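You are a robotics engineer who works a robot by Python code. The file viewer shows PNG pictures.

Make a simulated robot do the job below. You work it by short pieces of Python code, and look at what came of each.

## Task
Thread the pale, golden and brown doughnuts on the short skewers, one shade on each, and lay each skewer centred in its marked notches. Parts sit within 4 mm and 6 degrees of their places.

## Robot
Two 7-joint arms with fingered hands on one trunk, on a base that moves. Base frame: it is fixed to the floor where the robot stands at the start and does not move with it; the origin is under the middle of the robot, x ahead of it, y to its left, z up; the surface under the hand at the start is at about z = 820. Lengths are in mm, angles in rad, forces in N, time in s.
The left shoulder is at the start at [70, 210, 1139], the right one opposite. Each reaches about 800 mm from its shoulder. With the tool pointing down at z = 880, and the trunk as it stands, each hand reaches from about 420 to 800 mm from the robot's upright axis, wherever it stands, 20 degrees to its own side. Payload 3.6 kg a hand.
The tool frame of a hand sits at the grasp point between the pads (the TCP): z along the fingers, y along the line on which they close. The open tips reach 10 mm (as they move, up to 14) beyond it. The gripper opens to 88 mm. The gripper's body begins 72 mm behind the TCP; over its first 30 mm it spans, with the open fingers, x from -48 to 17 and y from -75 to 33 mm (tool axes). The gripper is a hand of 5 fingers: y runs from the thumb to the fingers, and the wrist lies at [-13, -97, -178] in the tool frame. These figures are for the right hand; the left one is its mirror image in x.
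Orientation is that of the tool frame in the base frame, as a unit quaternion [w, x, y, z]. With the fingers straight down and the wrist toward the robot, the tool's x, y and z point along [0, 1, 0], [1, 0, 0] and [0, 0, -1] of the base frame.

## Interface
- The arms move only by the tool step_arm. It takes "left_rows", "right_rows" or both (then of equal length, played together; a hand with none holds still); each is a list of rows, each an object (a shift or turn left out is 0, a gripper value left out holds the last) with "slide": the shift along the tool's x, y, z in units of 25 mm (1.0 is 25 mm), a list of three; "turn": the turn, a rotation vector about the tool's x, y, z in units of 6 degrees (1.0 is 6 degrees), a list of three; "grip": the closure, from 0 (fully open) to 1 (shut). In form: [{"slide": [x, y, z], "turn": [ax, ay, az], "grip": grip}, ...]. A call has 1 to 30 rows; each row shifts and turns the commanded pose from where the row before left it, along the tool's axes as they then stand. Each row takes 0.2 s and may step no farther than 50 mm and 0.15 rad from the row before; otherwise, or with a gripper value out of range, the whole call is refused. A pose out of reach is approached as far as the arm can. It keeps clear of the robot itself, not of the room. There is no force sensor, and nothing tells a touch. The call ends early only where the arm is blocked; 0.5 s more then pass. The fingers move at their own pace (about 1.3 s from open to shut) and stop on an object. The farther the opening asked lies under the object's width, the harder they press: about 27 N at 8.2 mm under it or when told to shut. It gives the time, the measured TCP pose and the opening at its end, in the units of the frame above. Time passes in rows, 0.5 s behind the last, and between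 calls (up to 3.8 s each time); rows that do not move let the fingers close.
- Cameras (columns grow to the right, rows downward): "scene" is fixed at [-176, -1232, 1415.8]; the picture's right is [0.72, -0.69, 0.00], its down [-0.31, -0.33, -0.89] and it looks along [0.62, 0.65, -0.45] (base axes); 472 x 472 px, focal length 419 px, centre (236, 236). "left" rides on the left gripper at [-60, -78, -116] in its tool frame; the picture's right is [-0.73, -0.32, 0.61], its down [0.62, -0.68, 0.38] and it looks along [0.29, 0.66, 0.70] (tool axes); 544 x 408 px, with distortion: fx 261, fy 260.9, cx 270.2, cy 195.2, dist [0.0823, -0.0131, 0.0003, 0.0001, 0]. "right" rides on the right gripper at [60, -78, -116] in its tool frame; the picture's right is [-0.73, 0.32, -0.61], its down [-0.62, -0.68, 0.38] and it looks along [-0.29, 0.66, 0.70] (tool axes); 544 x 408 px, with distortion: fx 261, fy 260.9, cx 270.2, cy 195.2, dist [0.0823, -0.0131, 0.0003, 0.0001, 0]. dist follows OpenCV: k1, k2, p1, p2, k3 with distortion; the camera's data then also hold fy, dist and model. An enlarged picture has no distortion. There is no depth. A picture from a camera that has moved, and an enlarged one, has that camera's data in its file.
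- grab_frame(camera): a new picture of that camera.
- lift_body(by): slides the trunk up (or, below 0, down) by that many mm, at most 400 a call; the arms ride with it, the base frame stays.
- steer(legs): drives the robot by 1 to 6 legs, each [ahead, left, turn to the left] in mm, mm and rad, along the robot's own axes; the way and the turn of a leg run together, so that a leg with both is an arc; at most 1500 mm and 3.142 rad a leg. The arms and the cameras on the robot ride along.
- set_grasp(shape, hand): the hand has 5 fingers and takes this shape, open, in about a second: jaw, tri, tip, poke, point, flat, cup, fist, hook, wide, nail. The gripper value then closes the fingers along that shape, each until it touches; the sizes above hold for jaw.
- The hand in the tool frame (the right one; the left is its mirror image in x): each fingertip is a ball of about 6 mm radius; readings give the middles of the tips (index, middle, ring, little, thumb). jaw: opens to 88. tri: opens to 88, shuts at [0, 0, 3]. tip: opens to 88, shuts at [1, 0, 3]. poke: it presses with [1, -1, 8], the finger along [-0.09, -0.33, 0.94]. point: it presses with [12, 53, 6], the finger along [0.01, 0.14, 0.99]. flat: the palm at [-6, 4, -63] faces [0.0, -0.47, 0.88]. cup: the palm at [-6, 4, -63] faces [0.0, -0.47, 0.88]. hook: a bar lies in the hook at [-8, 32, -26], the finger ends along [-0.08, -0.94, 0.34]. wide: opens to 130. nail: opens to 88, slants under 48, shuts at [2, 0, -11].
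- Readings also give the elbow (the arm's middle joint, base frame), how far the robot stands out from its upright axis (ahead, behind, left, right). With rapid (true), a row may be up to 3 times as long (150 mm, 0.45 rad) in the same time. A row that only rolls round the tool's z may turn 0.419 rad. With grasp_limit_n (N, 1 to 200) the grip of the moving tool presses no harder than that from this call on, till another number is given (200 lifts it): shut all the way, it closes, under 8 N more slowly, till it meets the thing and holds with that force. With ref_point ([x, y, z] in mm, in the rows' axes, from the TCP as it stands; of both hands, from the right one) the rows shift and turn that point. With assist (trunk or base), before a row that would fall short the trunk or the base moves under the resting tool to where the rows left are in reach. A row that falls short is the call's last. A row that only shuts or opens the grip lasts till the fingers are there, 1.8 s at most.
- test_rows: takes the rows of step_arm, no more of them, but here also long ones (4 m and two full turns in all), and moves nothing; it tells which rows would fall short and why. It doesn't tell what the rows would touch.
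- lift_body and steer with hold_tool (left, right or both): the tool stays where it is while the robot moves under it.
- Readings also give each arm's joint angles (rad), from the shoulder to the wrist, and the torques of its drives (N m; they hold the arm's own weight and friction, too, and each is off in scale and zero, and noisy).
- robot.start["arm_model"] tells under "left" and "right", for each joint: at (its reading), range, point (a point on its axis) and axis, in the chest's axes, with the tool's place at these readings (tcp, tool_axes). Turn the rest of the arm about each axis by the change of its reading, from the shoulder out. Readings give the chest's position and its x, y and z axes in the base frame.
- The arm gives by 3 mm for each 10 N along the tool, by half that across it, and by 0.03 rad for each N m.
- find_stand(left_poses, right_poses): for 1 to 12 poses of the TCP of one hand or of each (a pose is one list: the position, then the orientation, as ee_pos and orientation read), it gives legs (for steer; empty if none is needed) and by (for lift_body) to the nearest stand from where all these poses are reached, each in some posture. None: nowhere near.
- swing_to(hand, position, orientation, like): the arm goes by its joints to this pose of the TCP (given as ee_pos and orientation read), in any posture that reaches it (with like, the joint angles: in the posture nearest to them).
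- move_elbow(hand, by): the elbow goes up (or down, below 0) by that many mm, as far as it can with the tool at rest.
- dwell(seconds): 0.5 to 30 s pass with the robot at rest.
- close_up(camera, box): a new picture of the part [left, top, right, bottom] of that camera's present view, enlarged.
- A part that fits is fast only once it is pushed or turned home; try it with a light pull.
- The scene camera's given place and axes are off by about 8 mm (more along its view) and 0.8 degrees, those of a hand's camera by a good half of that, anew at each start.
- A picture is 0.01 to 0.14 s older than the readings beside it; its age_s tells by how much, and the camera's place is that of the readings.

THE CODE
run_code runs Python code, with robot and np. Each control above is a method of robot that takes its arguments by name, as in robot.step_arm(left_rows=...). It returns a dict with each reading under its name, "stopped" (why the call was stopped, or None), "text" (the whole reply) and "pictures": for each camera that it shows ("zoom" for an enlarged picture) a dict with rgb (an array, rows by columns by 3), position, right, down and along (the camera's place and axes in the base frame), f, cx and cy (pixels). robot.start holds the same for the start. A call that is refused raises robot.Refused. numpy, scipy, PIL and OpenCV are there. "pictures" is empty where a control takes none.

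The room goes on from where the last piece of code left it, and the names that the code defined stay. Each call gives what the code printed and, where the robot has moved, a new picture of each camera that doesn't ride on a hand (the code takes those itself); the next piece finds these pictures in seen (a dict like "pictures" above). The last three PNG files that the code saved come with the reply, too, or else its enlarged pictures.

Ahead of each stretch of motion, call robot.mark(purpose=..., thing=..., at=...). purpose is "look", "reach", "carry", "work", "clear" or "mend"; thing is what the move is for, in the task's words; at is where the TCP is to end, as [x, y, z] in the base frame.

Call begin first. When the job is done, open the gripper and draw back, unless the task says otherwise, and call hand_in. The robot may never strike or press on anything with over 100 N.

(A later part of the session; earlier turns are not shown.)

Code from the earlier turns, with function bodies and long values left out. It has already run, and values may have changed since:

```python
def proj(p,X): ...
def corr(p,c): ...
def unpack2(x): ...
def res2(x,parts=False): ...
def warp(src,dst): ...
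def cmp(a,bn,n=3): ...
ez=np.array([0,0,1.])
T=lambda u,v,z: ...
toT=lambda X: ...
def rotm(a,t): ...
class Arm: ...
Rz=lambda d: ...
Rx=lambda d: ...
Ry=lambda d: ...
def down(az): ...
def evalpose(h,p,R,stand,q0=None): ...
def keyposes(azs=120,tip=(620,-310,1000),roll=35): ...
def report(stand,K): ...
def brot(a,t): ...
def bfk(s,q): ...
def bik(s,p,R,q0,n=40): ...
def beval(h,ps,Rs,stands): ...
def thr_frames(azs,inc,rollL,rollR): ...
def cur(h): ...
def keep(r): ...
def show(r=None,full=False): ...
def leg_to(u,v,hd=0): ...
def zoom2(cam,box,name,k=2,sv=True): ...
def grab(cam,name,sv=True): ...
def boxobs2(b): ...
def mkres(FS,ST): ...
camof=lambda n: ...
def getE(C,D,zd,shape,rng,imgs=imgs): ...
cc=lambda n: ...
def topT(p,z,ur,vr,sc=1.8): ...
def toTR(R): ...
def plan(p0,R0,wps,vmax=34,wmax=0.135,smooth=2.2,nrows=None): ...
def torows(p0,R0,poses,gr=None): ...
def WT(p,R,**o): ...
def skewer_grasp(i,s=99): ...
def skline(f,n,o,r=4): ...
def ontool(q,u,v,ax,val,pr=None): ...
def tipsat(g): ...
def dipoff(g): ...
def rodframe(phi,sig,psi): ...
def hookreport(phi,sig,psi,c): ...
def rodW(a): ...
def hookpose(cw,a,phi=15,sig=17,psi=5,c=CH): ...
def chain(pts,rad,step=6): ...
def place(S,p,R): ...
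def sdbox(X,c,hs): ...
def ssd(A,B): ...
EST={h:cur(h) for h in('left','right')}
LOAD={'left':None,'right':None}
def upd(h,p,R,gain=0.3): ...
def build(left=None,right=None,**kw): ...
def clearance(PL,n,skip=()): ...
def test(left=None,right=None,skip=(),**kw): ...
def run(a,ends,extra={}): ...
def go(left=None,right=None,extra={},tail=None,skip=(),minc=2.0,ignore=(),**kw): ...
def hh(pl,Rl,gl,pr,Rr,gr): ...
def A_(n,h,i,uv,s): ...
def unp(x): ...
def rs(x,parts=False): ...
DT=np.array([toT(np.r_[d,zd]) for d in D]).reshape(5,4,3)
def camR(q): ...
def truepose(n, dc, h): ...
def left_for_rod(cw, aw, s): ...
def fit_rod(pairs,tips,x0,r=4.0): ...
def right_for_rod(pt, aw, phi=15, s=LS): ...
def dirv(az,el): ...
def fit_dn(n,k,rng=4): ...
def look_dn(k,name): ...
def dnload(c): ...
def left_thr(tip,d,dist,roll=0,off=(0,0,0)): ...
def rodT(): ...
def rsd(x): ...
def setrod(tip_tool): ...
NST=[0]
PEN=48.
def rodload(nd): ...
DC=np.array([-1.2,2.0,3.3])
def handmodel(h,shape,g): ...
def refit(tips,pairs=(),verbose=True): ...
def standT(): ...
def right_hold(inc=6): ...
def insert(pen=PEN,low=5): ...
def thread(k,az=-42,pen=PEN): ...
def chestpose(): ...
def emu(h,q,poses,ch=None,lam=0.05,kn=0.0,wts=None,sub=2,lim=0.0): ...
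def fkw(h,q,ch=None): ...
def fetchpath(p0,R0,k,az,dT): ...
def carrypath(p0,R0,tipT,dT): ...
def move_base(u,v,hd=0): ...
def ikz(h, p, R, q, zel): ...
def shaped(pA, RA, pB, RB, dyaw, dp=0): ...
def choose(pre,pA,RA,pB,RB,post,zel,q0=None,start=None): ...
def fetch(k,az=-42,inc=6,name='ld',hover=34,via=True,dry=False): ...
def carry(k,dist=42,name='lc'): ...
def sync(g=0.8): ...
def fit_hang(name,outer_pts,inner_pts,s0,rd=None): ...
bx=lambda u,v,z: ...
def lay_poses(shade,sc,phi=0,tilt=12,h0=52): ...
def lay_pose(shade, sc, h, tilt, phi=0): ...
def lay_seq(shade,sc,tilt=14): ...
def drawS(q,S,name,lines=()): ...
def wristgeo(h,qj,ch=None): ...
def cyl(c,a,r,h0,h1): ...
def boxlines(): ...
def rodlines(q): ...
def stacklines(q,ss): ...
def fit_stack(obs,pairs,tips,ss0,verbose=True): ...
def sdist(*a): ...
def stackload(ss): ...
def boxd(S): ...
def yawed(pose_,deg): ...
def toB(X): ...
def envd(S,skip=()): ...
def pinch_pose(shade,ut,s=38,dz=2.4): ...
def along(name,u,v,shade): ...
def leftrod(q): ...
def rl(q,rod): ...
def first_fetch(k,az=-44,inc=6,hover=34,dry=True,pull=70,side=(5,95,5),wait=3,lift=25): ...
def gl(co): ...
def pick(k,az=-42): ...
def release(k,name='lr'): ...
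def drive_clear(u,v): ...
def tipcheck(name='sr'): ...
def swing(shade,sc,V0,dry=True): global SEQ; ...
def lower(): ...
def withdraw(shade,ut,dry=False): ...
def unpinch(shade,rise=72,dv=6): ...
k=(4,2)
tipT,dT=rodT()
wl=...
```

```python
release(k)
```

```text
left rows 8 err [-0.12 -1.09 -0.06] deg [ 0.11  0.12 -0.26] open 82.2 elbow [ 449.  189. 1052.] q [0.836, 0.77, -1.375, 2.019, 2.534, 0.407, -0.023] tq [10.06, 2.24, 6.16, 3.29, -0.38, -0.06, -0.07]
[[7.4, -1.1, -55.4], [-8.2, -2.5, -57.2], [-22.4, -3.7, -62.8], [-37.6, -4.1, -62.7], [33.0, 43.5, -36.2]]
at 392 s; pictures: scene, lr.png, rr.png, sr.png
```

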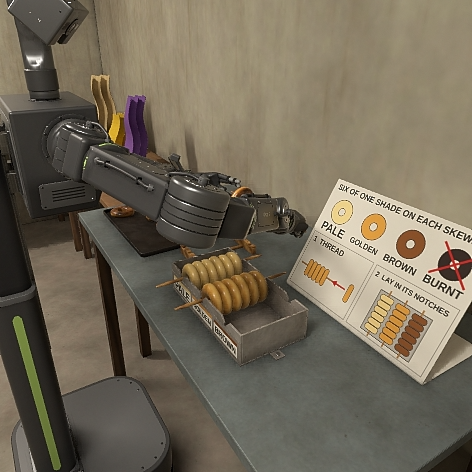

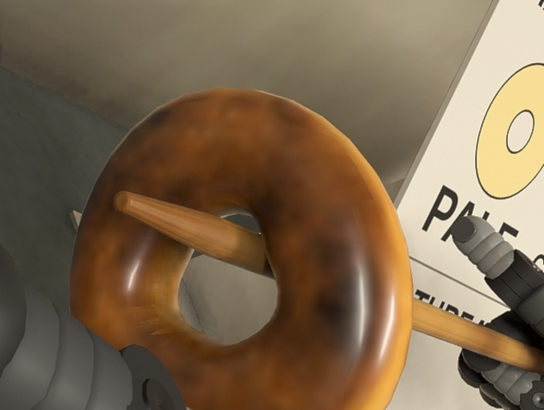

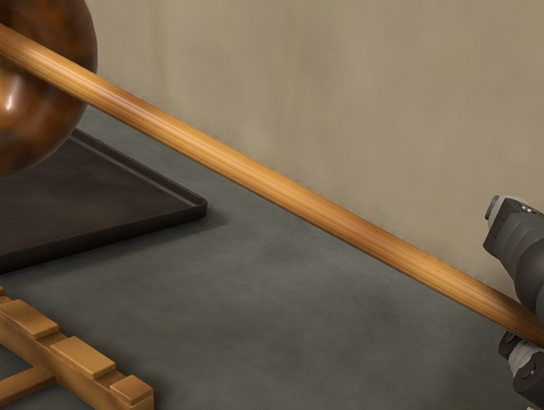

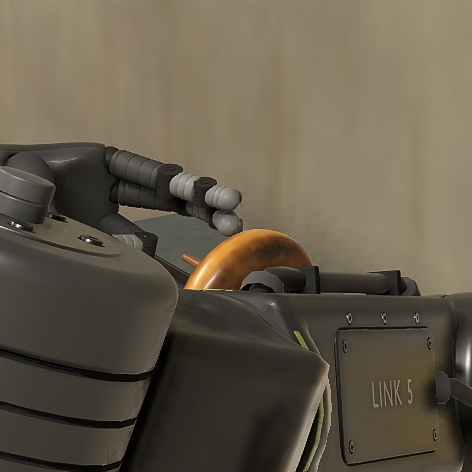

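```python
refit([('lr',121,201),('sr',183,256)]); LOAD['right']=rodload(NST[0])
k=(3,2); fetch(k)
```

```text
tip moved (tool) [-2.36  1.13  7.11] pivot [  8.12   7.81 -47.35] slant 21.5 yaw 2.7 s at pivot 61.5 res 0.98 tipT [ 691.95 -267.24 1006.14] elev 3.2
via yaw -16 elbow z [1138, 1176] [ 1.48  0.8  -1.95  1.56  1.44 -0.48  0.11]
clear {}
left rows 18 err [-0.76  1.68 -0.63] deg [-0.21  0.14  0.05] open 81.8 elbow [ 490.  200. 1154.] q [1.37, 0.826, -1.791, 1.553, 1.391, -0.557, 0.07] tq [13.01, 0.44, 6.5, 0.0, 0.03, 0.56, -0.06]
right rows 18 err [-0.66  0.19  0.03] deg [-0.23 -0.02  0.15] open 0.2 elbow [ 350. -716. 1175.] q [1.255, 1.354, -1.674, 1.874, 1.539, -0.159, 0.342] tq [8.55, 2.54, 6.51, 0.91, 0.08, 0.72, 0.08]
doughnut (3, 2) n 54 rms 0.88 seen-map [-0.19 -2.37  0.  ] rel to hand [  0.58  -4.05 -33.37] est rel [  0.23  -0.5  -33.81]
at 398 s; pictures: scene, ld.png
```

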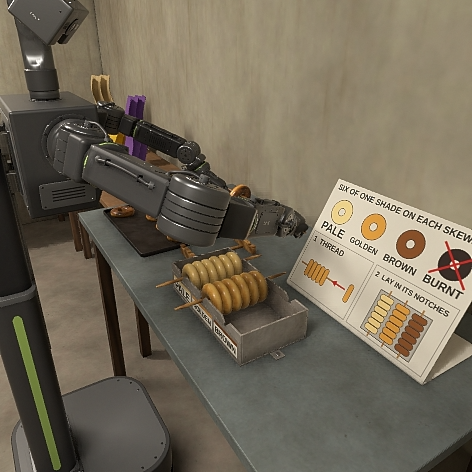

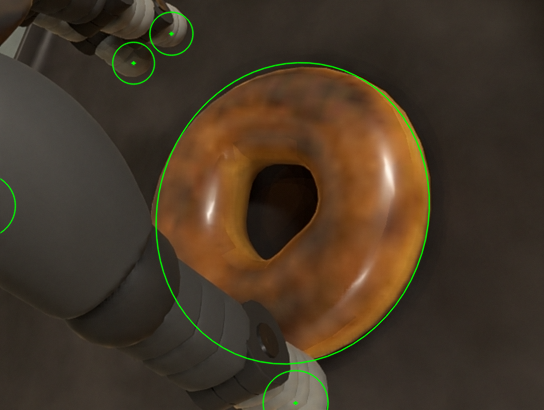

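```python
thread(k)
```

```text
clear {'left-table': (7.3, 4), 'left-tray': (4.9, 4)}
left rows 7 err [ 0.05 -2.54 -0.03] deg [-0.21  0.14  0.05] open 77.9 elbow [ 496.  191. 1143.] q [1.325, 0.78, -1.824, 1.487, 1.375, -0.49, 0.068] tq [14.04, 1.22, 6.08, 0.48, 0.02, 0.42, -0.03]
tips [[-6.6, 46.3, 3.5], [7.4, 42.5, 2.6], [0.6, -43.5, 2.9]] width 87.9
in hand [ 1.67 -0.08  1.56] 44 0.75
via yaw -16 elbow z [1098, 1071] [ 0.91  0.84 -1.45  2.12  2.58  0.5  -0.02]
clear {'left-table': (8.3, 0), 'left-tray': (5.9, 0), 'leftL-table': (1.7, 0), 'leftL-tray': (-0.7, 0)}
left rows 20 err [ 0.42 -2.17  1.06] deg [-0.06 -0.14  0.12] open 77.5 elbow [ 448.  206. 1071.] q [0.906, 0.838, -1.442, 2.119, 2.583, 0.501, -0.031] tq [10.7, 1.54, 5.62, 2.75, -0.32, 0.13, -0.13]
clear {'l-skewer': (13.3, 9), 'loads': (5.0, 9)}
left rows 10 err [ 0.05 -0.24 -1.64] deg [-0.01 -0.07  0.06] open 77.0 elbow [ 493.  131. 1042.] q [0.93, 0.541, -1.494, 1.937, 2.615, 0.613, -0.101] tq [12.09, -0.62, 5.99, 2.98, -0.44, 0.03, -0.09]
at 410 s; pictures: scene, lc.png, li.png, rc.png
```

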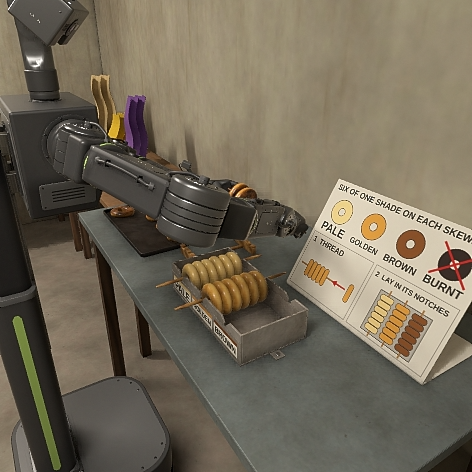

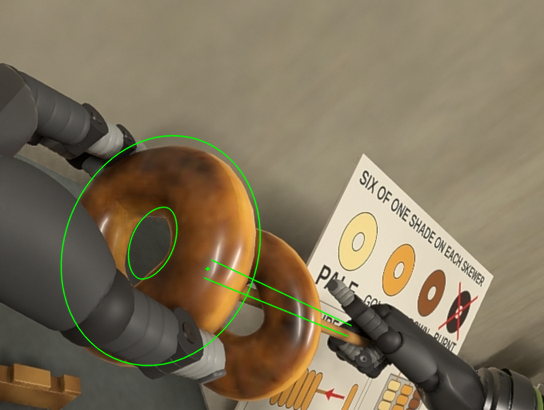

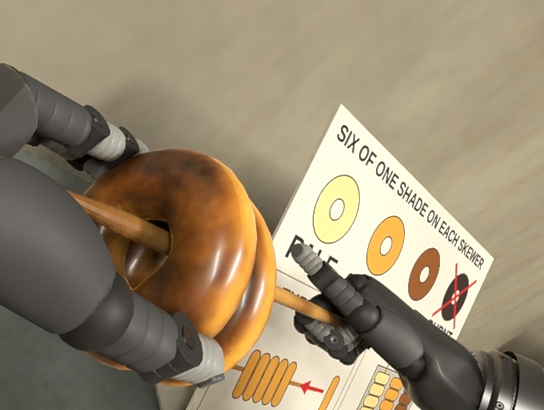

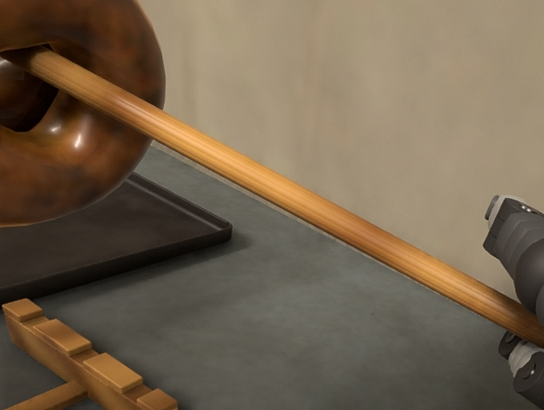

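```python
release(k)
```

```text
left rows 7 err [ 0.46 -0.81 -0.79] deg [-0.01 -0.05  0.04] open 86.9 elbow [ 459.  191. 1059.] q [0.894, 0.775, -1.449, 2.075, 2.569, 0.518, -0.042] tq [10.02, 2.1, 6.03, 3.1, -0.45, -0.05, -0.05]
[[7.4, -1.1, -55.4], [-7.9, -3.0, -58.2], [-23.2, -5.1, -62.8], [-36.8, -3.6, -63.4], [33.0, 43.5, -36.2]]
at 413 s; pictures: scene, lr.png, rr.png, sr.png
```

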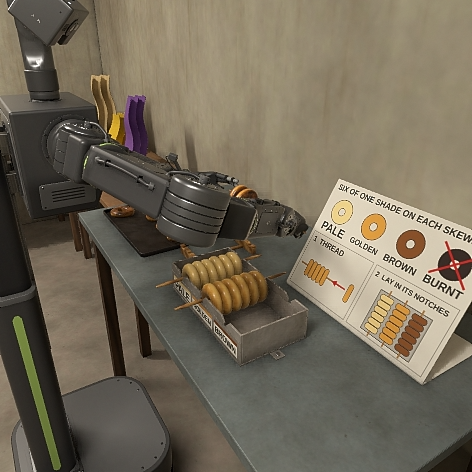

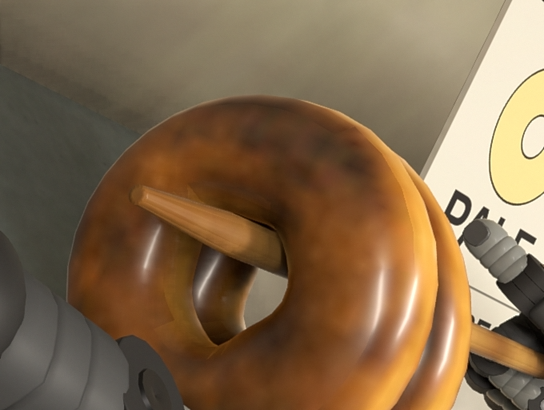

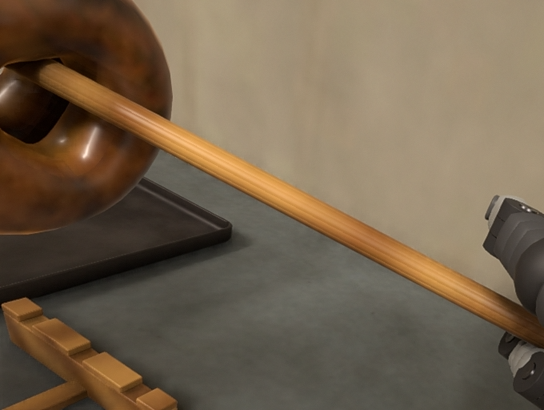

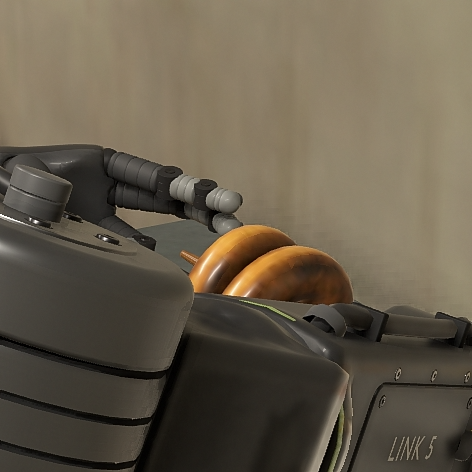

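```python
refit([('lr',138,195),('sr',182,254)]); LOAD['right']=rodload(NST[0])
assert drive_clear(20,-220)>22
k=(1,1)
robot.mark(purpose='reach',thing='brown doughnut',at=T(*DT[k]).tolist())
move_base(20,-220); sync()
fetch(k); tipcheck()
```

```text
tip moved (tool) [-3.01 -0.07  4.97] pivot [  7.7    7.79 -47.53] slant 22.9 yaw 2.8 s at pivot 62.0 res 0.35 tipT [ 683.1  -269.82 1012.18] elev 4.6
{'right-box': 58, 'right-sign': 33, 'right-stack_golden': 42}
leg [-176.38541644658477, -7.181187048840699, 0.0]
left after drive [ 5.08  2.67 -2.45]
right after drive [ 4.03  4.74 -0.68]
stand [  15.32 -220.5     0.  ] -0.4769588314173568 None
via yaw -16 elbow z [1132, 1156] [ 1.32  1.02 -1.72  1.52  1.67 -0.58 -0.35]
clear {'left-dn': (28.3, 17)}
left rows 18 err [-0.18  1.26  0.17] deg [-0.06  0.1   0.05] open 86.8 elbow [ 259.  236. 1145.] q [1.232, 1.033, -1.6, 1.515, 1.635, -0.618, -0.356] tq [11.62, 2.99, 6.28, 0.74, 0.05, 0.53, -0.01]
right rows 18 err [ 1.02 -0.99  0.46] deg [-0.    0.15  0.14] open 0.2 elbow [ 173. -725. 1172.] q [1.225, 1.356, -1.646, 1.866, 1.74, -0.155, 0.152] tq [8.68, 2.92, 6.74, 1.19, 0.12, 0.72, 0.14]
doughnut (1, 1) n 52 rms 0.89 seen-map [-0.61 -0.69  0.  ] rel to hand [ -0.43  -1.95 -34.17] est rel [  0.05  -0.38 -34.05]
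tip px [[180.81 242.87]]
at 419 s; pictures: scene, ld.png, sr.png
```

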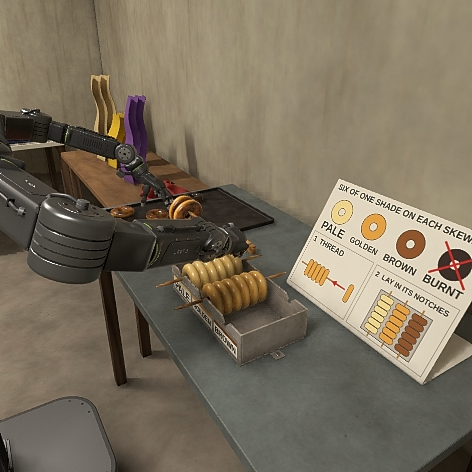

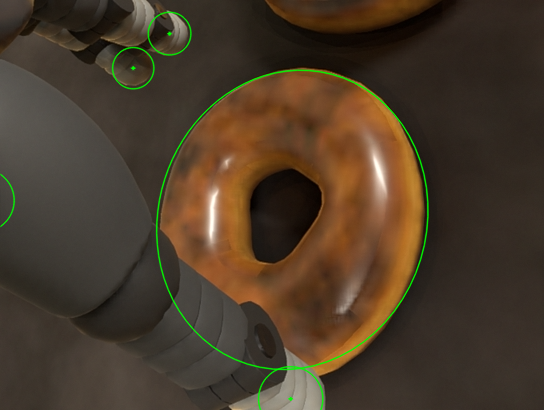

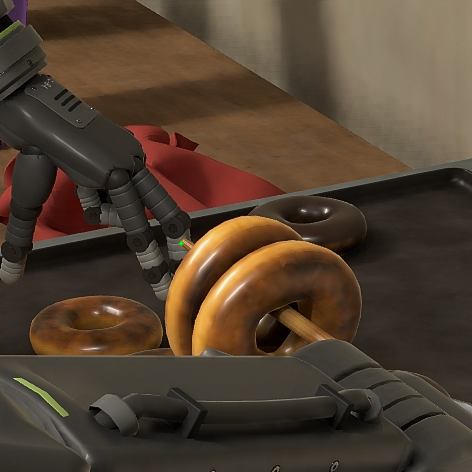

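```python
thread(k)
```

```text
clear {'left-table': (7.3, 4), 'left-tray': (4.9, 4), 'left-dn': (16.8, 4)}
left rows 7 err [-2.42 -2.09 -0.13] deg [-0.21  0.14  0.05] open 77.9 elbow [ 269.  229. 1131.] q [1.164, 0.99, -1.599, 1.452, 1.639, -0.56, -0.396] tq [12.26, 2.67, 5.95, 0.36, 0.13, 0.43, -0.03]
tips [[-7.4, 41.6, 3.8], [8.0, 41.9, 2.7], [-0.6, -42.2, 3.0]] width 84.0
in hand [1.   1.04 1.47] 44 0.98
via yaw -8 elbow z [1105, 1082] [ 0.97  0.85 -1.52  2.13  2.54  0.53  0.05]
clear {'left-table': (8.3, 0), 'left-tray': (5.9, 0), 'left-dn': (17.4, 0), 'leftL-table': (1.6, 0), 'leftL-tray': (-0.8, 0), 'leftL-dn': (12.8, 0)}
left rows 20 err [ 1.53 -0.92 -1.15] deg [0.04 0.22 0.26] open 76.6 elbow [ 280.  200. 1085.] q [0.988, 0.845, -1.546, 2.129, 2.529, 0.548, 0.061] tq [10.92, 1.34, 5.81, 2.5, -0.34, 0.18, -0.12]
clear {'l-skewer': (13.3, 9), 'loads': (5.0, 9)}
left rows 10 err [-0.92 -1.19 -0.33] deg [-0.22 -0.29  0.12] open 77.5 elbow [ 322.  122. 1057.] q [0.995, 0.546, -1.576, 1.951, 2.574, 0.661, -0.012] tq [11.51, -0.69, 5.84, 2.5, -0.44, 0.11, -0.09]
at 429 s; pictures: scene, lc.png, li.png, rc.png
```

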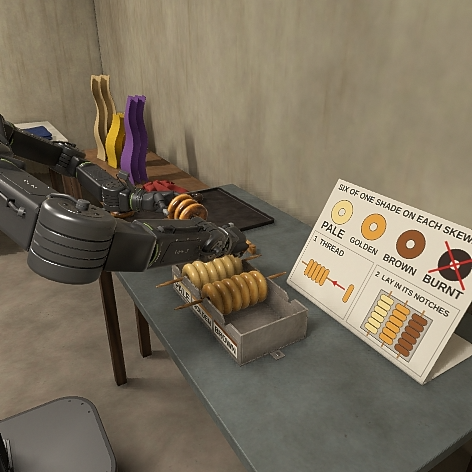

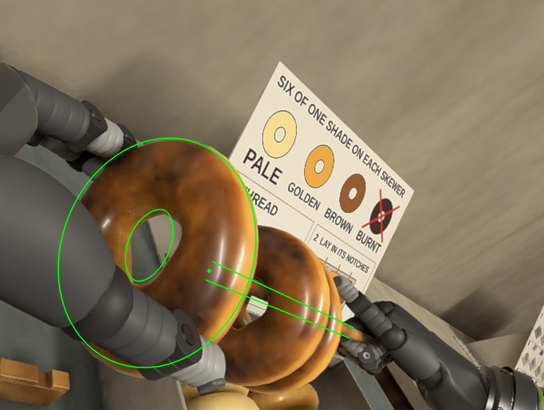

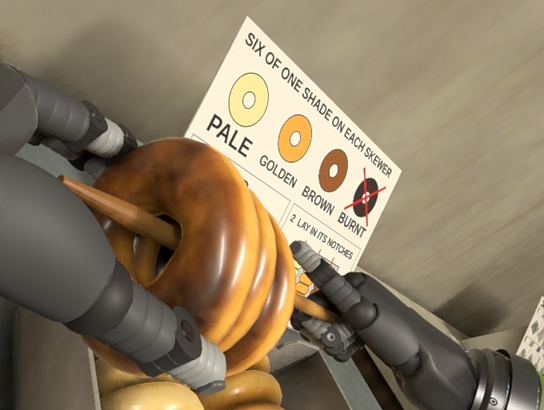

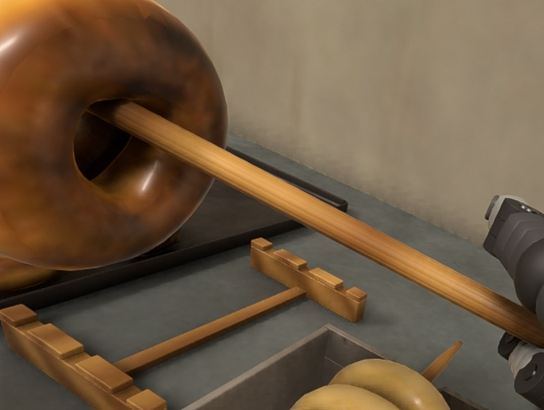

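```python
release(k)
```

```text
left rows 7 err [ 0.31 -0.12  0.53] deg [-0.04 -0.19  0.2 ] open 86.2 elbow [ 289.  188. 1074.] q [0.969, 0.784, -1.541, 2.096, 2.524, 0.569, 0.042] tq [10.03, 1.99, 5.99, 2.67, -0.46, 0.03, -0.07]
[[6.1, -0.5, -55.0], [-7.9, -2.4, -57.9], [-23.2, -4.2, -61.9], [-36.4, -4.5, -63.9], [33.0, 43.5, -36.2]]
at 436 s; pictures: scene, lr.png, rr.png, sr.png
```

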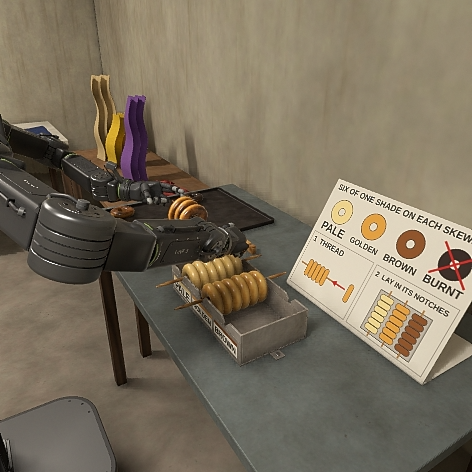

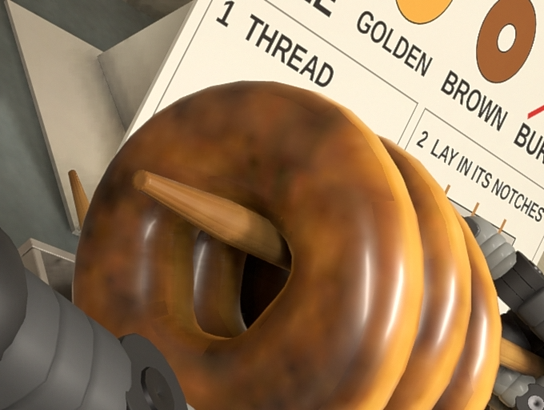

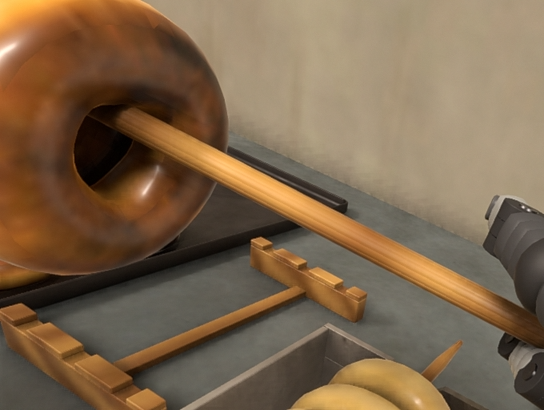

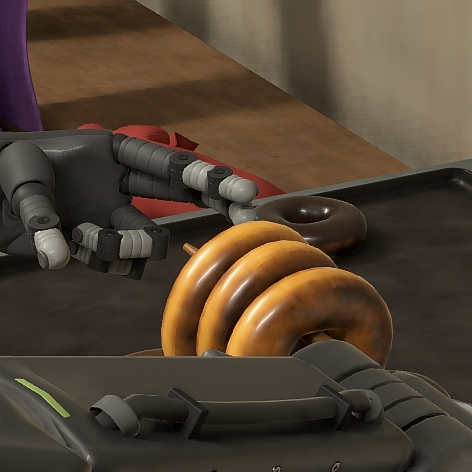

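```python
refit([('lr',141,180),('sr',185,246)]); LOAD['right']=rodload(NST[0])
k=(0,0); fetch(k)
```

```text
tip moved (tool) [0.04 1.45 2.63] pivot [  8.38   7.82 -47.24] slant 23.5 yaw 3.1 s at pivot 61.6 res 0.38 tipT [ 502.76 -275.93 1016.4 ] elev 5.5
via yaw -8 elbow z [1161, 1169] [ 1.07  1.39 -1.51  1.72  1.82 -0.59 -0.64]
clear {'left-rim': (29.6, 17)}
left rows 18 err [-0.3   0.11  3.27] deg [ 0.02 -0.26 -0.06] open 86.5 elbow [ 160.  288. 1167.] q [0.946, 1.401, -1.368, 1.731, 1.789, -0.599, -0.634] tq [7.43, 5.66, 6.26, 0.38, 0.15, 0.46, 0.0]
right rows 18 err [ 0.4  -0.07  0.43] deg [-0.06 -0.13  0.18] open 0.2 elbow [ 172. -724. 1172.] q [1.187, 1.358, -1.607, 1.859, 1.848, -0.155, 0.033] tq [8.64, 3.86, 6.85, 1.06, 0.19, 0.75, 0.17]
doughnut (0, 0) n 53 rms 0.83 seen-map [-1.6  -0.07  0.  ] rel to hand [ -1.3   -0.18 -37.27] est rel [  0.09  -0.03 -34.98]
at 440 s; pictures: scene, ld.png
```

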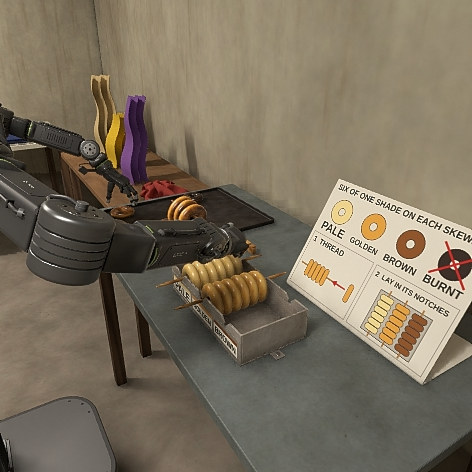

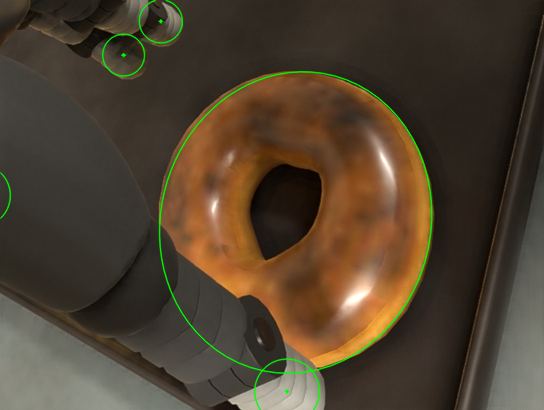

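```python
EST['left']=(EST['left'][0]-1.2*ez,EST['left'][1]); thread(k)
```

```text
clear {'left-table': (7.3, 4), 'left-rim': (5.7, 4), 'left-tray': (4.9, 4)}
left rows 7 err [-1.18 -1.92 -1.03] deg [ 0.02 -0.26  0.05] open 73.0 elbow [ 171.  283. 1156.] q [0.951, 1.349, -1.463, 1.663, 1.826, -0.515, -0.7] tq [7.86, 6.03, 6.23, 0.48, 0.21, 0.36, -0.06]
tips [[-7.5, 42.9, 2.5], [8.2, 35.3, 3.6], [-0.2, -49.1, 3.0]] width 88.2
in hand [ 0.39 -5.92  0.55] 41 0.81
via yaw -8 elbow z [1086, 1058] [ 0.83  0.83 -1.34  2.11  2.65  0.46 -0.13]
clear {'left-table': (8.0, 0), 'left-rim': (9.9, 0), 'left-tray': (5.6, 0), 'leftL-table': (1.3, 0), 'leftL-rim': (5.5, 0), 'leftL-tray': (-1.1, 0)}
left rows 20 err [-0.47 -0.09 -2.68] deg [ 0.33  0.05 -0.  ] open 71.7 elbow [ 264.  200. 1070.] q [0.878, 0.841, -1.414, 2.115, 2.602, 0.485, -0.063] tq [10.67, 1.65, 5.64, 2.78, -0.31, 0.08, -0.09]
clear {'l-skewer': (13.0, 9), 'loads': (5.0, 9)}
left rows 10 err [-0.9   0.08 -0.01] deg [ 0.01 -0.12 -0.01] open 73.3 elbow [ 313.  119. 1039.] q [0.911, 0.543, -1.466, 1.936, 2.63, 0.599, -0.131] tq [12.09, -0.46, 5.96, 2.95, -0.38, -0.06, -0.11]
at 449 s; pictures: scene, lc.png, li.png, rc.png
```

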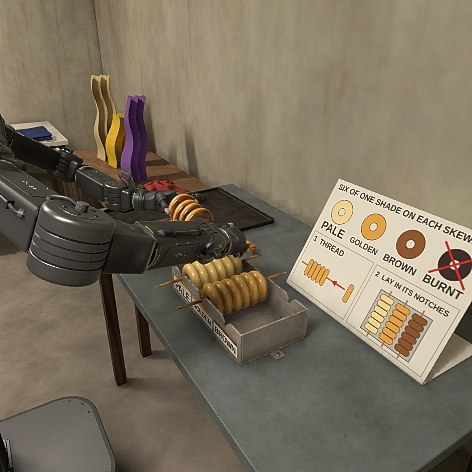

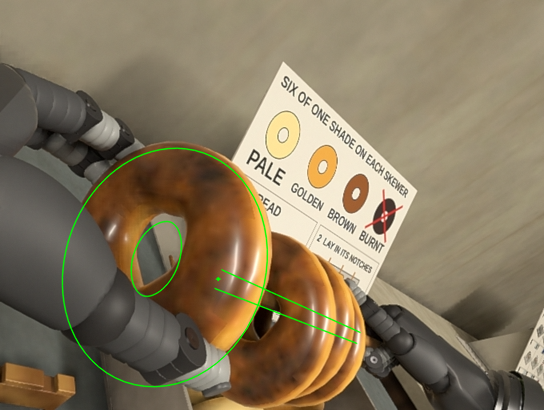

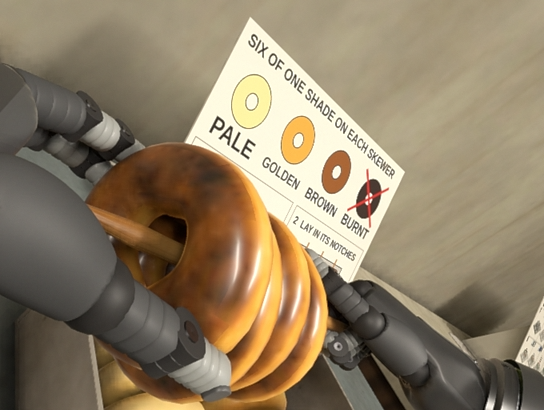

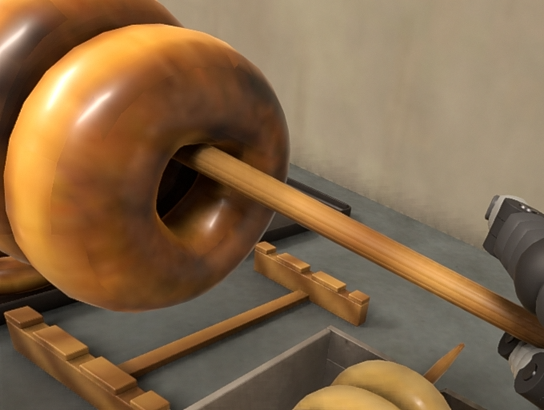

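```python
print(DC); release(k)
```

```text
[ 0.27 -5.46  2.8 ]
left rows 8 err [-0.6  -0.77  0.7 ] deg [ 0.06 -0.02 -0.06] open 82.0 elbow [ 273.  186. 1056.] q [0.871, 0.782, -1.428, 2.098, 2.59, 0.524, -0.079] tq [9.87, 2.14, 5.96, 3.04, -0.46, -0.07, -0.06]
[[6.1, -0.5, -55.0], [-7.9, -2.4, -57.9], [-23.2, -4.2, -61.9], [-36.4, -4.5, -63.9], [33.0, 43.5, -36.2]]
at 456 s; pictures: scene, lr.png, rr.png, sr.png
```

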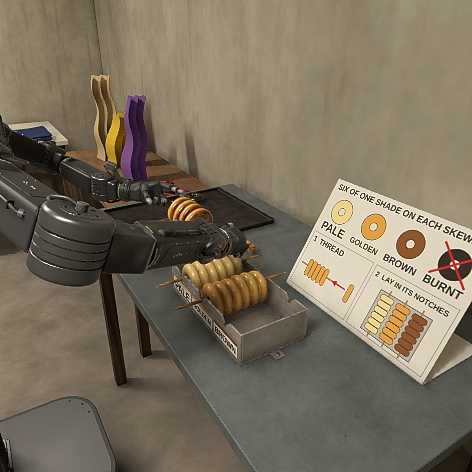

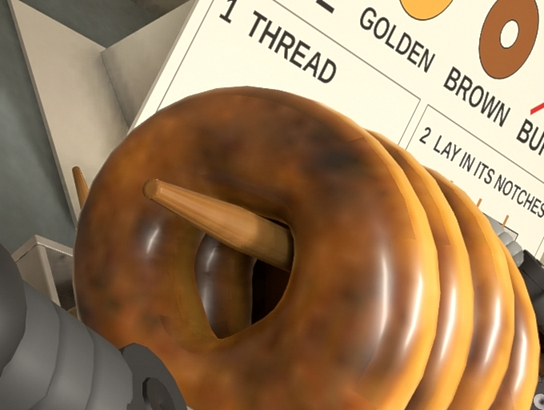

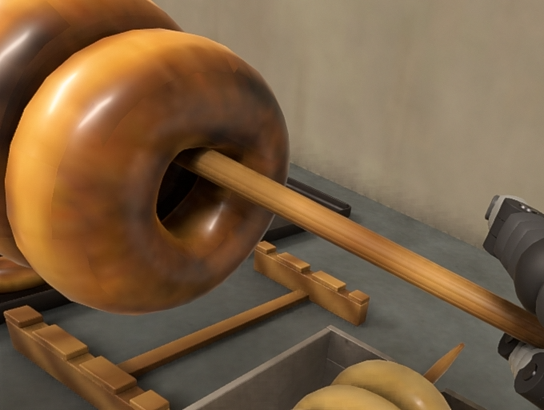

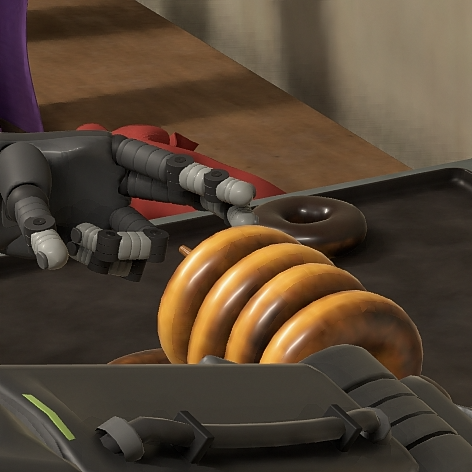

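```python
refit([('lr',151,188),('sr',181,248)]); LOAD['right']=rodload(NST[0])
k=(1,2); fetch(k)
```

```text
tip moved (tool) [-1.35 -0.99  0.63] pivot [  7.66   7.78 -47.55] slant 23.8 yaw 2.9 s at pivot 61.8 res 0.33 tipT [ 500.16 -278.2  1016.59] elev 5.7
via yaw -24 elbow z [1132, 1173] [ 1.46  0.84 -1.93  1.61  1.39 -0.5   0.14]
clear {'left-dn': (28.5, 18)}
left rows 19 err [ 0.32 -1.34 -1.23] deg [-0.06  0.1  -0.17] open 82.0 elbow [ 304.  202. 1152.] q [1.339, 0.864, -1.751, 1.602, 1.339, -0.578, 0.093] tq [12.71, 0.73, 6.61, 0.15, 0.03, 0.55, -0.07]
right rows 19 err [ 0.1  -0.01  1.24] deg [-0.07 -0.01  0.32] open 0.2 elbow [ 171. -722. 1168.] q [1.187, 1.361, -1.604, 1.866, 1.855, -0.155, 0.031] tq [8.45, 3.58, 7.11, 1.19, 0.25, 0.79, 0.19]
doughnut (1, 2) n 53 rms 0.8 seen-map [-1.33 -1.75  0.  ] rel to hand [ -1.64  -0.42 -32.77] est rel [ -0.1    0.4  -33.63]
at 461 s; pictures: scene, ld.png
```

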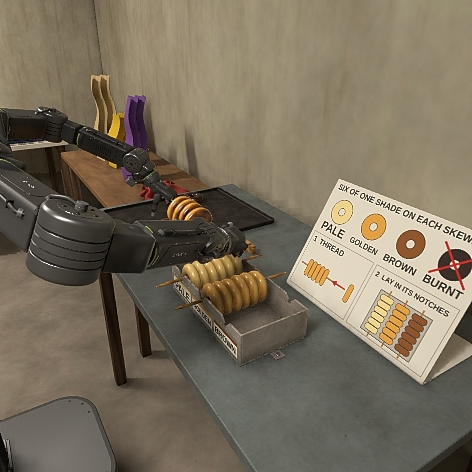

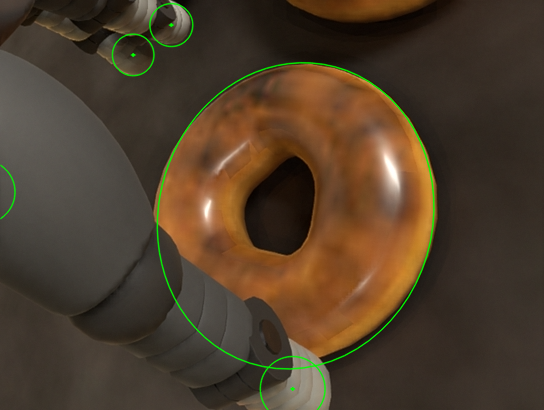

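```python
thread(k)
```

```text
clear {'left-table': (7.3, 4), 'left-tray': (4.9, 4), 'left-dn': (17.0, 3)}
left rows 7 err [-0.96 -1.1   1.07] deg [-0.06  0.1  -0.17] open 74.0 elbow [ 307.  196. 1140.] q [1.295, 0.834, -1.784, 1.552, 1.316, -0.511, 0.093] tq [13.13, 1.37, 6.37, 0.53, 0.01, 0.5, -0.03]
tips [[-7.1, 45.6, 4.1], [6.8, 42.9, 3.2], [-0.5, -41.0, 2.8]] width 85.2
in hand [0.87 0.39 2.67] 38 0.77
via yaw -16 elbow z [1098, 1073] [ 0.91  0.85 -1.46  2.13  2.57  0.52 -0.01]
clear {'left-table': (8.7, 0), 'left-tray': (6.3, 0), 'left-dn': (18.1, 0), 'leftL-table': (2.1, 0), 'leftL-tray': (-0.3, 0), 'leftL-dn': (13.2, 0)}
left rows 20 err [-0.06  0.32  0.34] deg [0.08 0.12 0.08] open 73.1 elbow [ 269.  203. 1072.] q [0.923, 0.853, -1.473, 2.143, 2.567, 0.525, -0.009] tq [10.57, 1.66, 5.64, 2.8, -0.33, 0.14, -0.11]
clear {'l-skewer': (13.3, 9), 'loads': (5.0, 9)}
left rows 10 err [-1.13 -1.07  0.81] deg [0.08 0.12 0.08] open 71.7 elbow [ 315.  124. 1045.] q [0.951, 0.545, -1.522, 1.96, 2.618, 0.646, -0.087] tq [11.84, 0.39, 6.1, 3.25, -0.49, -0.09, -0.05]
at 473 s; pictures: scene, lc.png, li.png, rc.png
```

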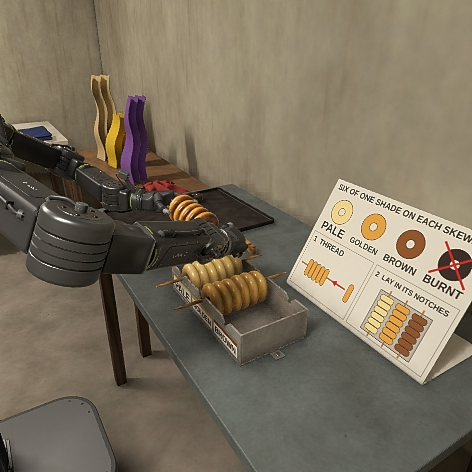

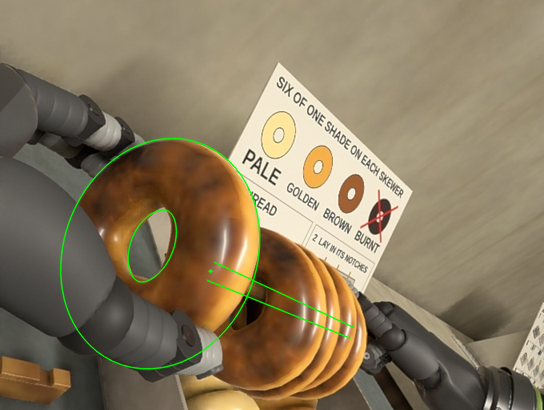

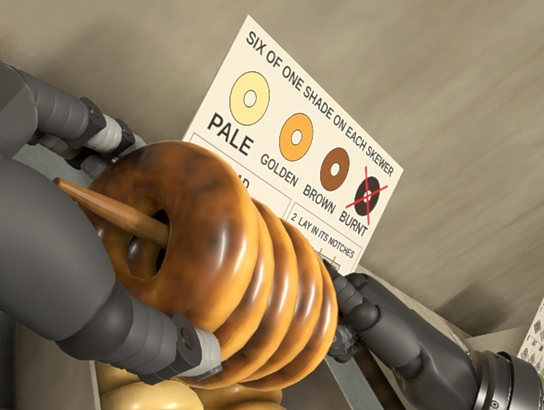

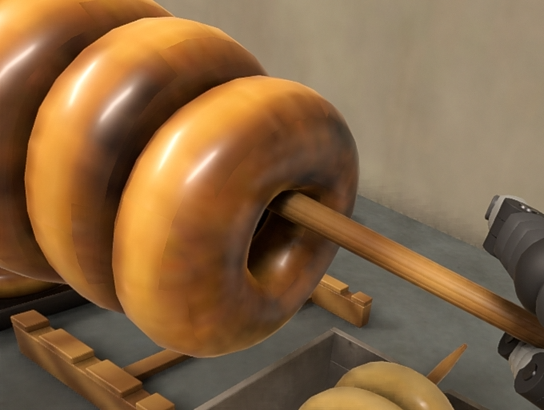

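```python
release(k)
```

```text
left rows 7 err [0.48 0.23 0.77] deg [0.06 0.08 0.05] open 86.9 elbow [ 283.  189. 1066.] q [0.922, 0.784, -1.482, 2.101, 2.573, 0.55, -0.031] tq [9.98, 2.07, 5.96, 2.97, -0.48, -0.04, -0.04]
[[6.1, -0.5, -55.0], [-7.9, -2.4, -57.9], [-23.2, -4.2, -61.9], [-36.4, -4.5, -63.9], [33.0, 43.5, -36.2]]
at 477 s; pictures: scene, lr.png, rr.png, sr.png
```

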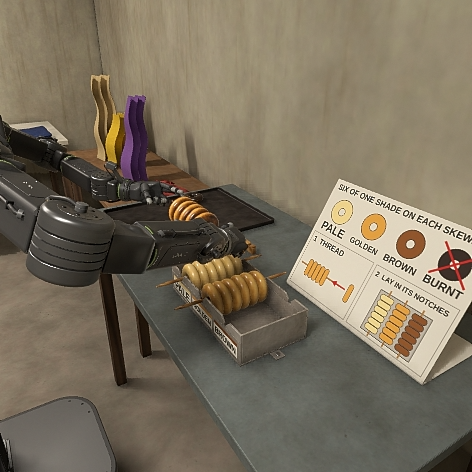

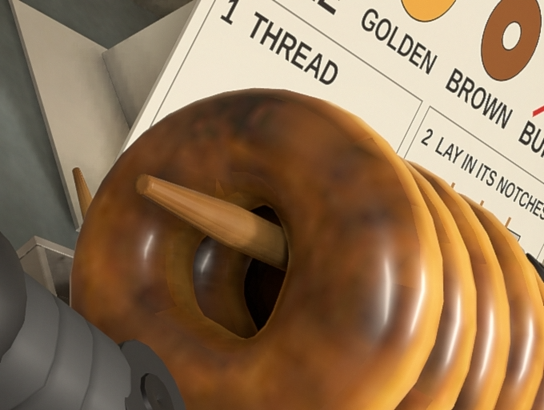

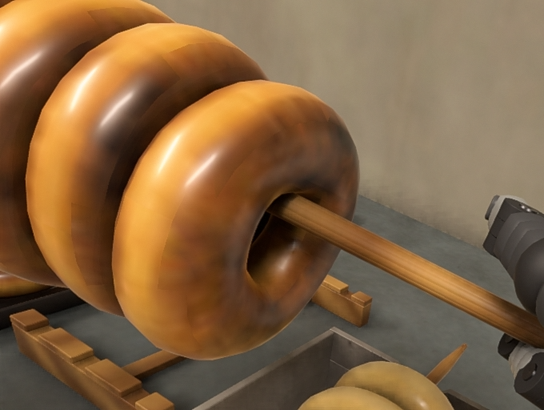

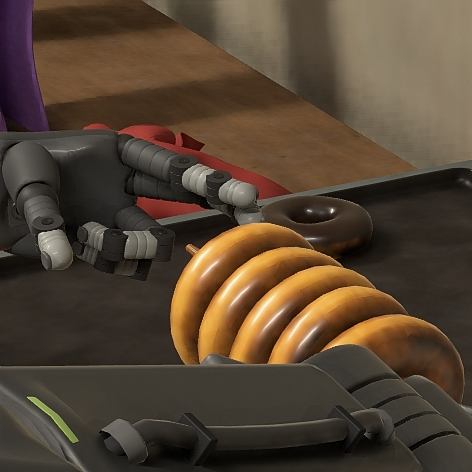

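```python
refit([('lr',144,184),('sr',187,246)]); LOAD['right']=rodload(NST[0])
k=(1,3); fetch(k)
```

```text
tip moved (tool) [-0.6   2.35  2.64] pivot [  8.21   7.81 -47.3 ] slant 24.4 yaw 3.5 s at pivot 61.8 res 0.21 tipT [ 503.26 -276.   1016.52] elev 5.5
via yaw -32 elbow z [1123, 1169] [ 1.47  0.63 -1.93  1.6   1.14 -0.55  0.51]
clear {'left-rim': (29.2, 19), 'left-dn': (25.8, 19)}
left rows 20 err [-1.31 -1.88  1.37] deg [-0.1  -0.06 -0.06] open 86.9 elbow [ 349.  153. 1155.] q [1.412, 0.642, -1.841, 1.606, 1.121, -0.606, 0.475] tq [14.45, 0.49, 6.49, 0.22, -0.06, 0.46, -0.03]
right rows 20 err [1.29 0.28 2.44] deg [-0.08  0.11  0.13] open 0.2 elbow [ 171. -723. 1168.] q [1.157, 1.36, -1.564, 1.857, 1.936, -0.171, -0.049] tq [9.31, 3.53, 6.92, 1.39, 0.24, 0.83, 0.24]
doughnut (1, 3) n 50 rms 1.03 seen-map [-0.72  0.27  0.  ] rel to hand [  0.59   2.15 -35.37] est rel [  0.39   0.56 -34.41]
at 482 s; pictures: scene, ld.png
```

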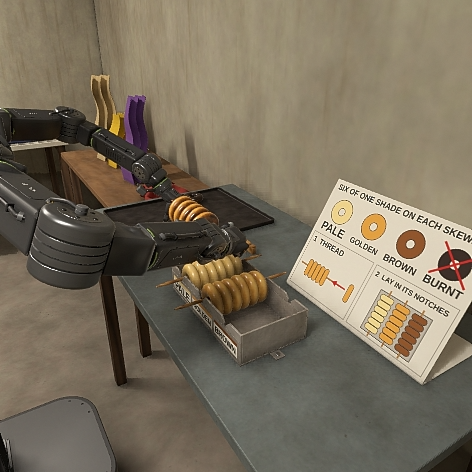

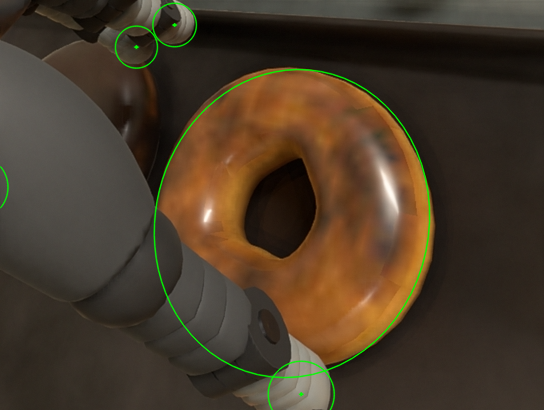

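```python
thread(k,pen=45.0)
```

```text
clear {'left-table': (7.3, 4), 'left-rim': (5.3, 4), 'left-tray': (4.9, 4), 'left-dn': (13.1, 4)}
left rows 7 err [ 0.24  0.4  -0.63] deg [-0.1  -0.06 -0.06] open 75.5 elbow [ 347.  143. 1140.] q [1.353, 0.613, -1.868, 1.534, 1.08, -0.538, 0.476] tq [14.27, 0.12, 6.36, 0.21, -0.07, 0.46, -0.04]
tips [[-7.9, 47.7, 2.7], [8.2, 39.4, 2.8], [0.1, -46.1, 2.0]] width 89.7
in hand [-1.51 -4.49  0.96] 35 0.91
via yaw -16 elbow z [1111, 1091] [ 1.03  0.85 -1.58  2.12  2.5   0.54  0.12]
clear {'left-table': (8.2, 0), 'left-rim': (9.6, 0), 'left-tray': (5.8, 0), 'left-dn': (15.0, 0), 'leftL-table': (1.5, 0), 'leftL-rim': (11.7, 0), 'leftL-tray': (-0.9, 0), 'leftL-dn': (17.0, 0)}
left rows 20 err [ 0.94  0.56 -0.68] deg [-0.37  0.05 -0.09] open 77.4 elbow [ 279.  201. 1088.] q [1.009, 0.853, -1.567, 2.114, 2.484, 0.527, 0.124] tq [10.12, 1.31, 5.85, 2.4, -0.44, 0.18, -0.09]
clear {'l-skewer': (16.7, 8), 'loads': (5.1, 8)}
left rows 9 err [ 0.14  0.17 -0.81] deg [ 0.2  -0.27  0.18] open 77.3 elbow [ 330.  129. 1064.] q [1.025, 0.56, -1.607, 1.95, 2.564, 0.66, 0.026] tq [12.3, -0.72, 5.89, 2.57, -0.41, 0.12, -0.11]
at 491 s; pictures: scene, lc.png, li.png, rc.png
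```

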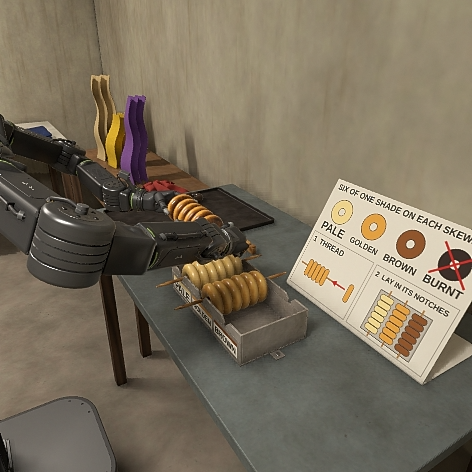

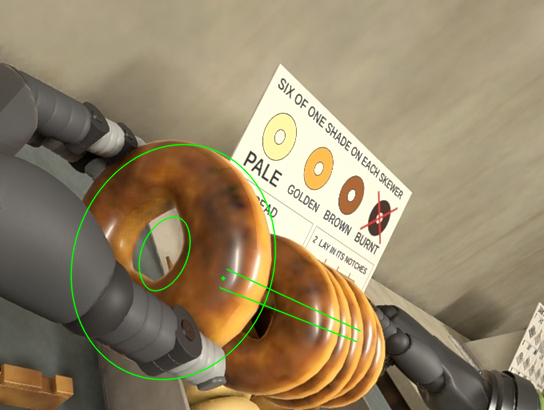

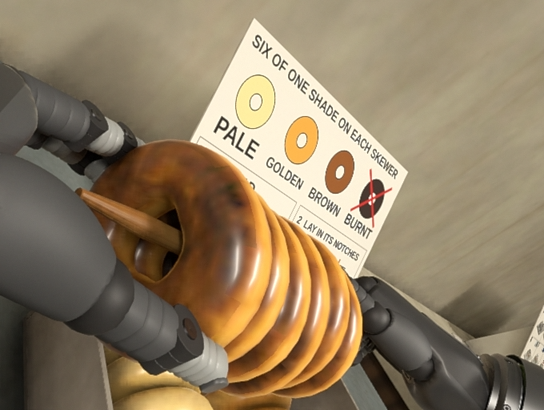

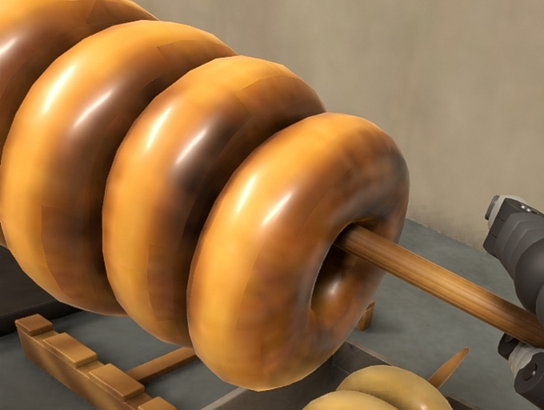

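```python
release(k)
zoom2('right',[0,0,330,247],'rB',k=2)
tipT,dT=rodT(); uv=proj(cc('scene0'),T(*tipT))[0]; zoom2('scene',[uv[0]-15,uv[1]-25,uv[0]+75,uv[1]+65],'sB',k=2); zoom2('left',[250,190,450,340],'lB',k=2)
```

```text
left rows 8 err [ 0.05  1.52 -1.06] deg [ 0.17 -0.01  0.19] open 87.7 elbow [ 286.  189. 1081.] q [0.997, 0.799, -1.574, 2.096, 2.503, 0.571, 0.08] tq [10.0, 2.03, 6.15, 2.44, -0.5, 0.05, -0.06]
[[6.1, -0.5, -55.0], [-7.9, -2.4, -57.9], [-23.2, -4.2, -61.9], [-36.4, -4.5, -63.9], [33.0, 43.5, -36.2]]
at 494 s; pictures: scene, rB.png, sB.png, lB.png
```

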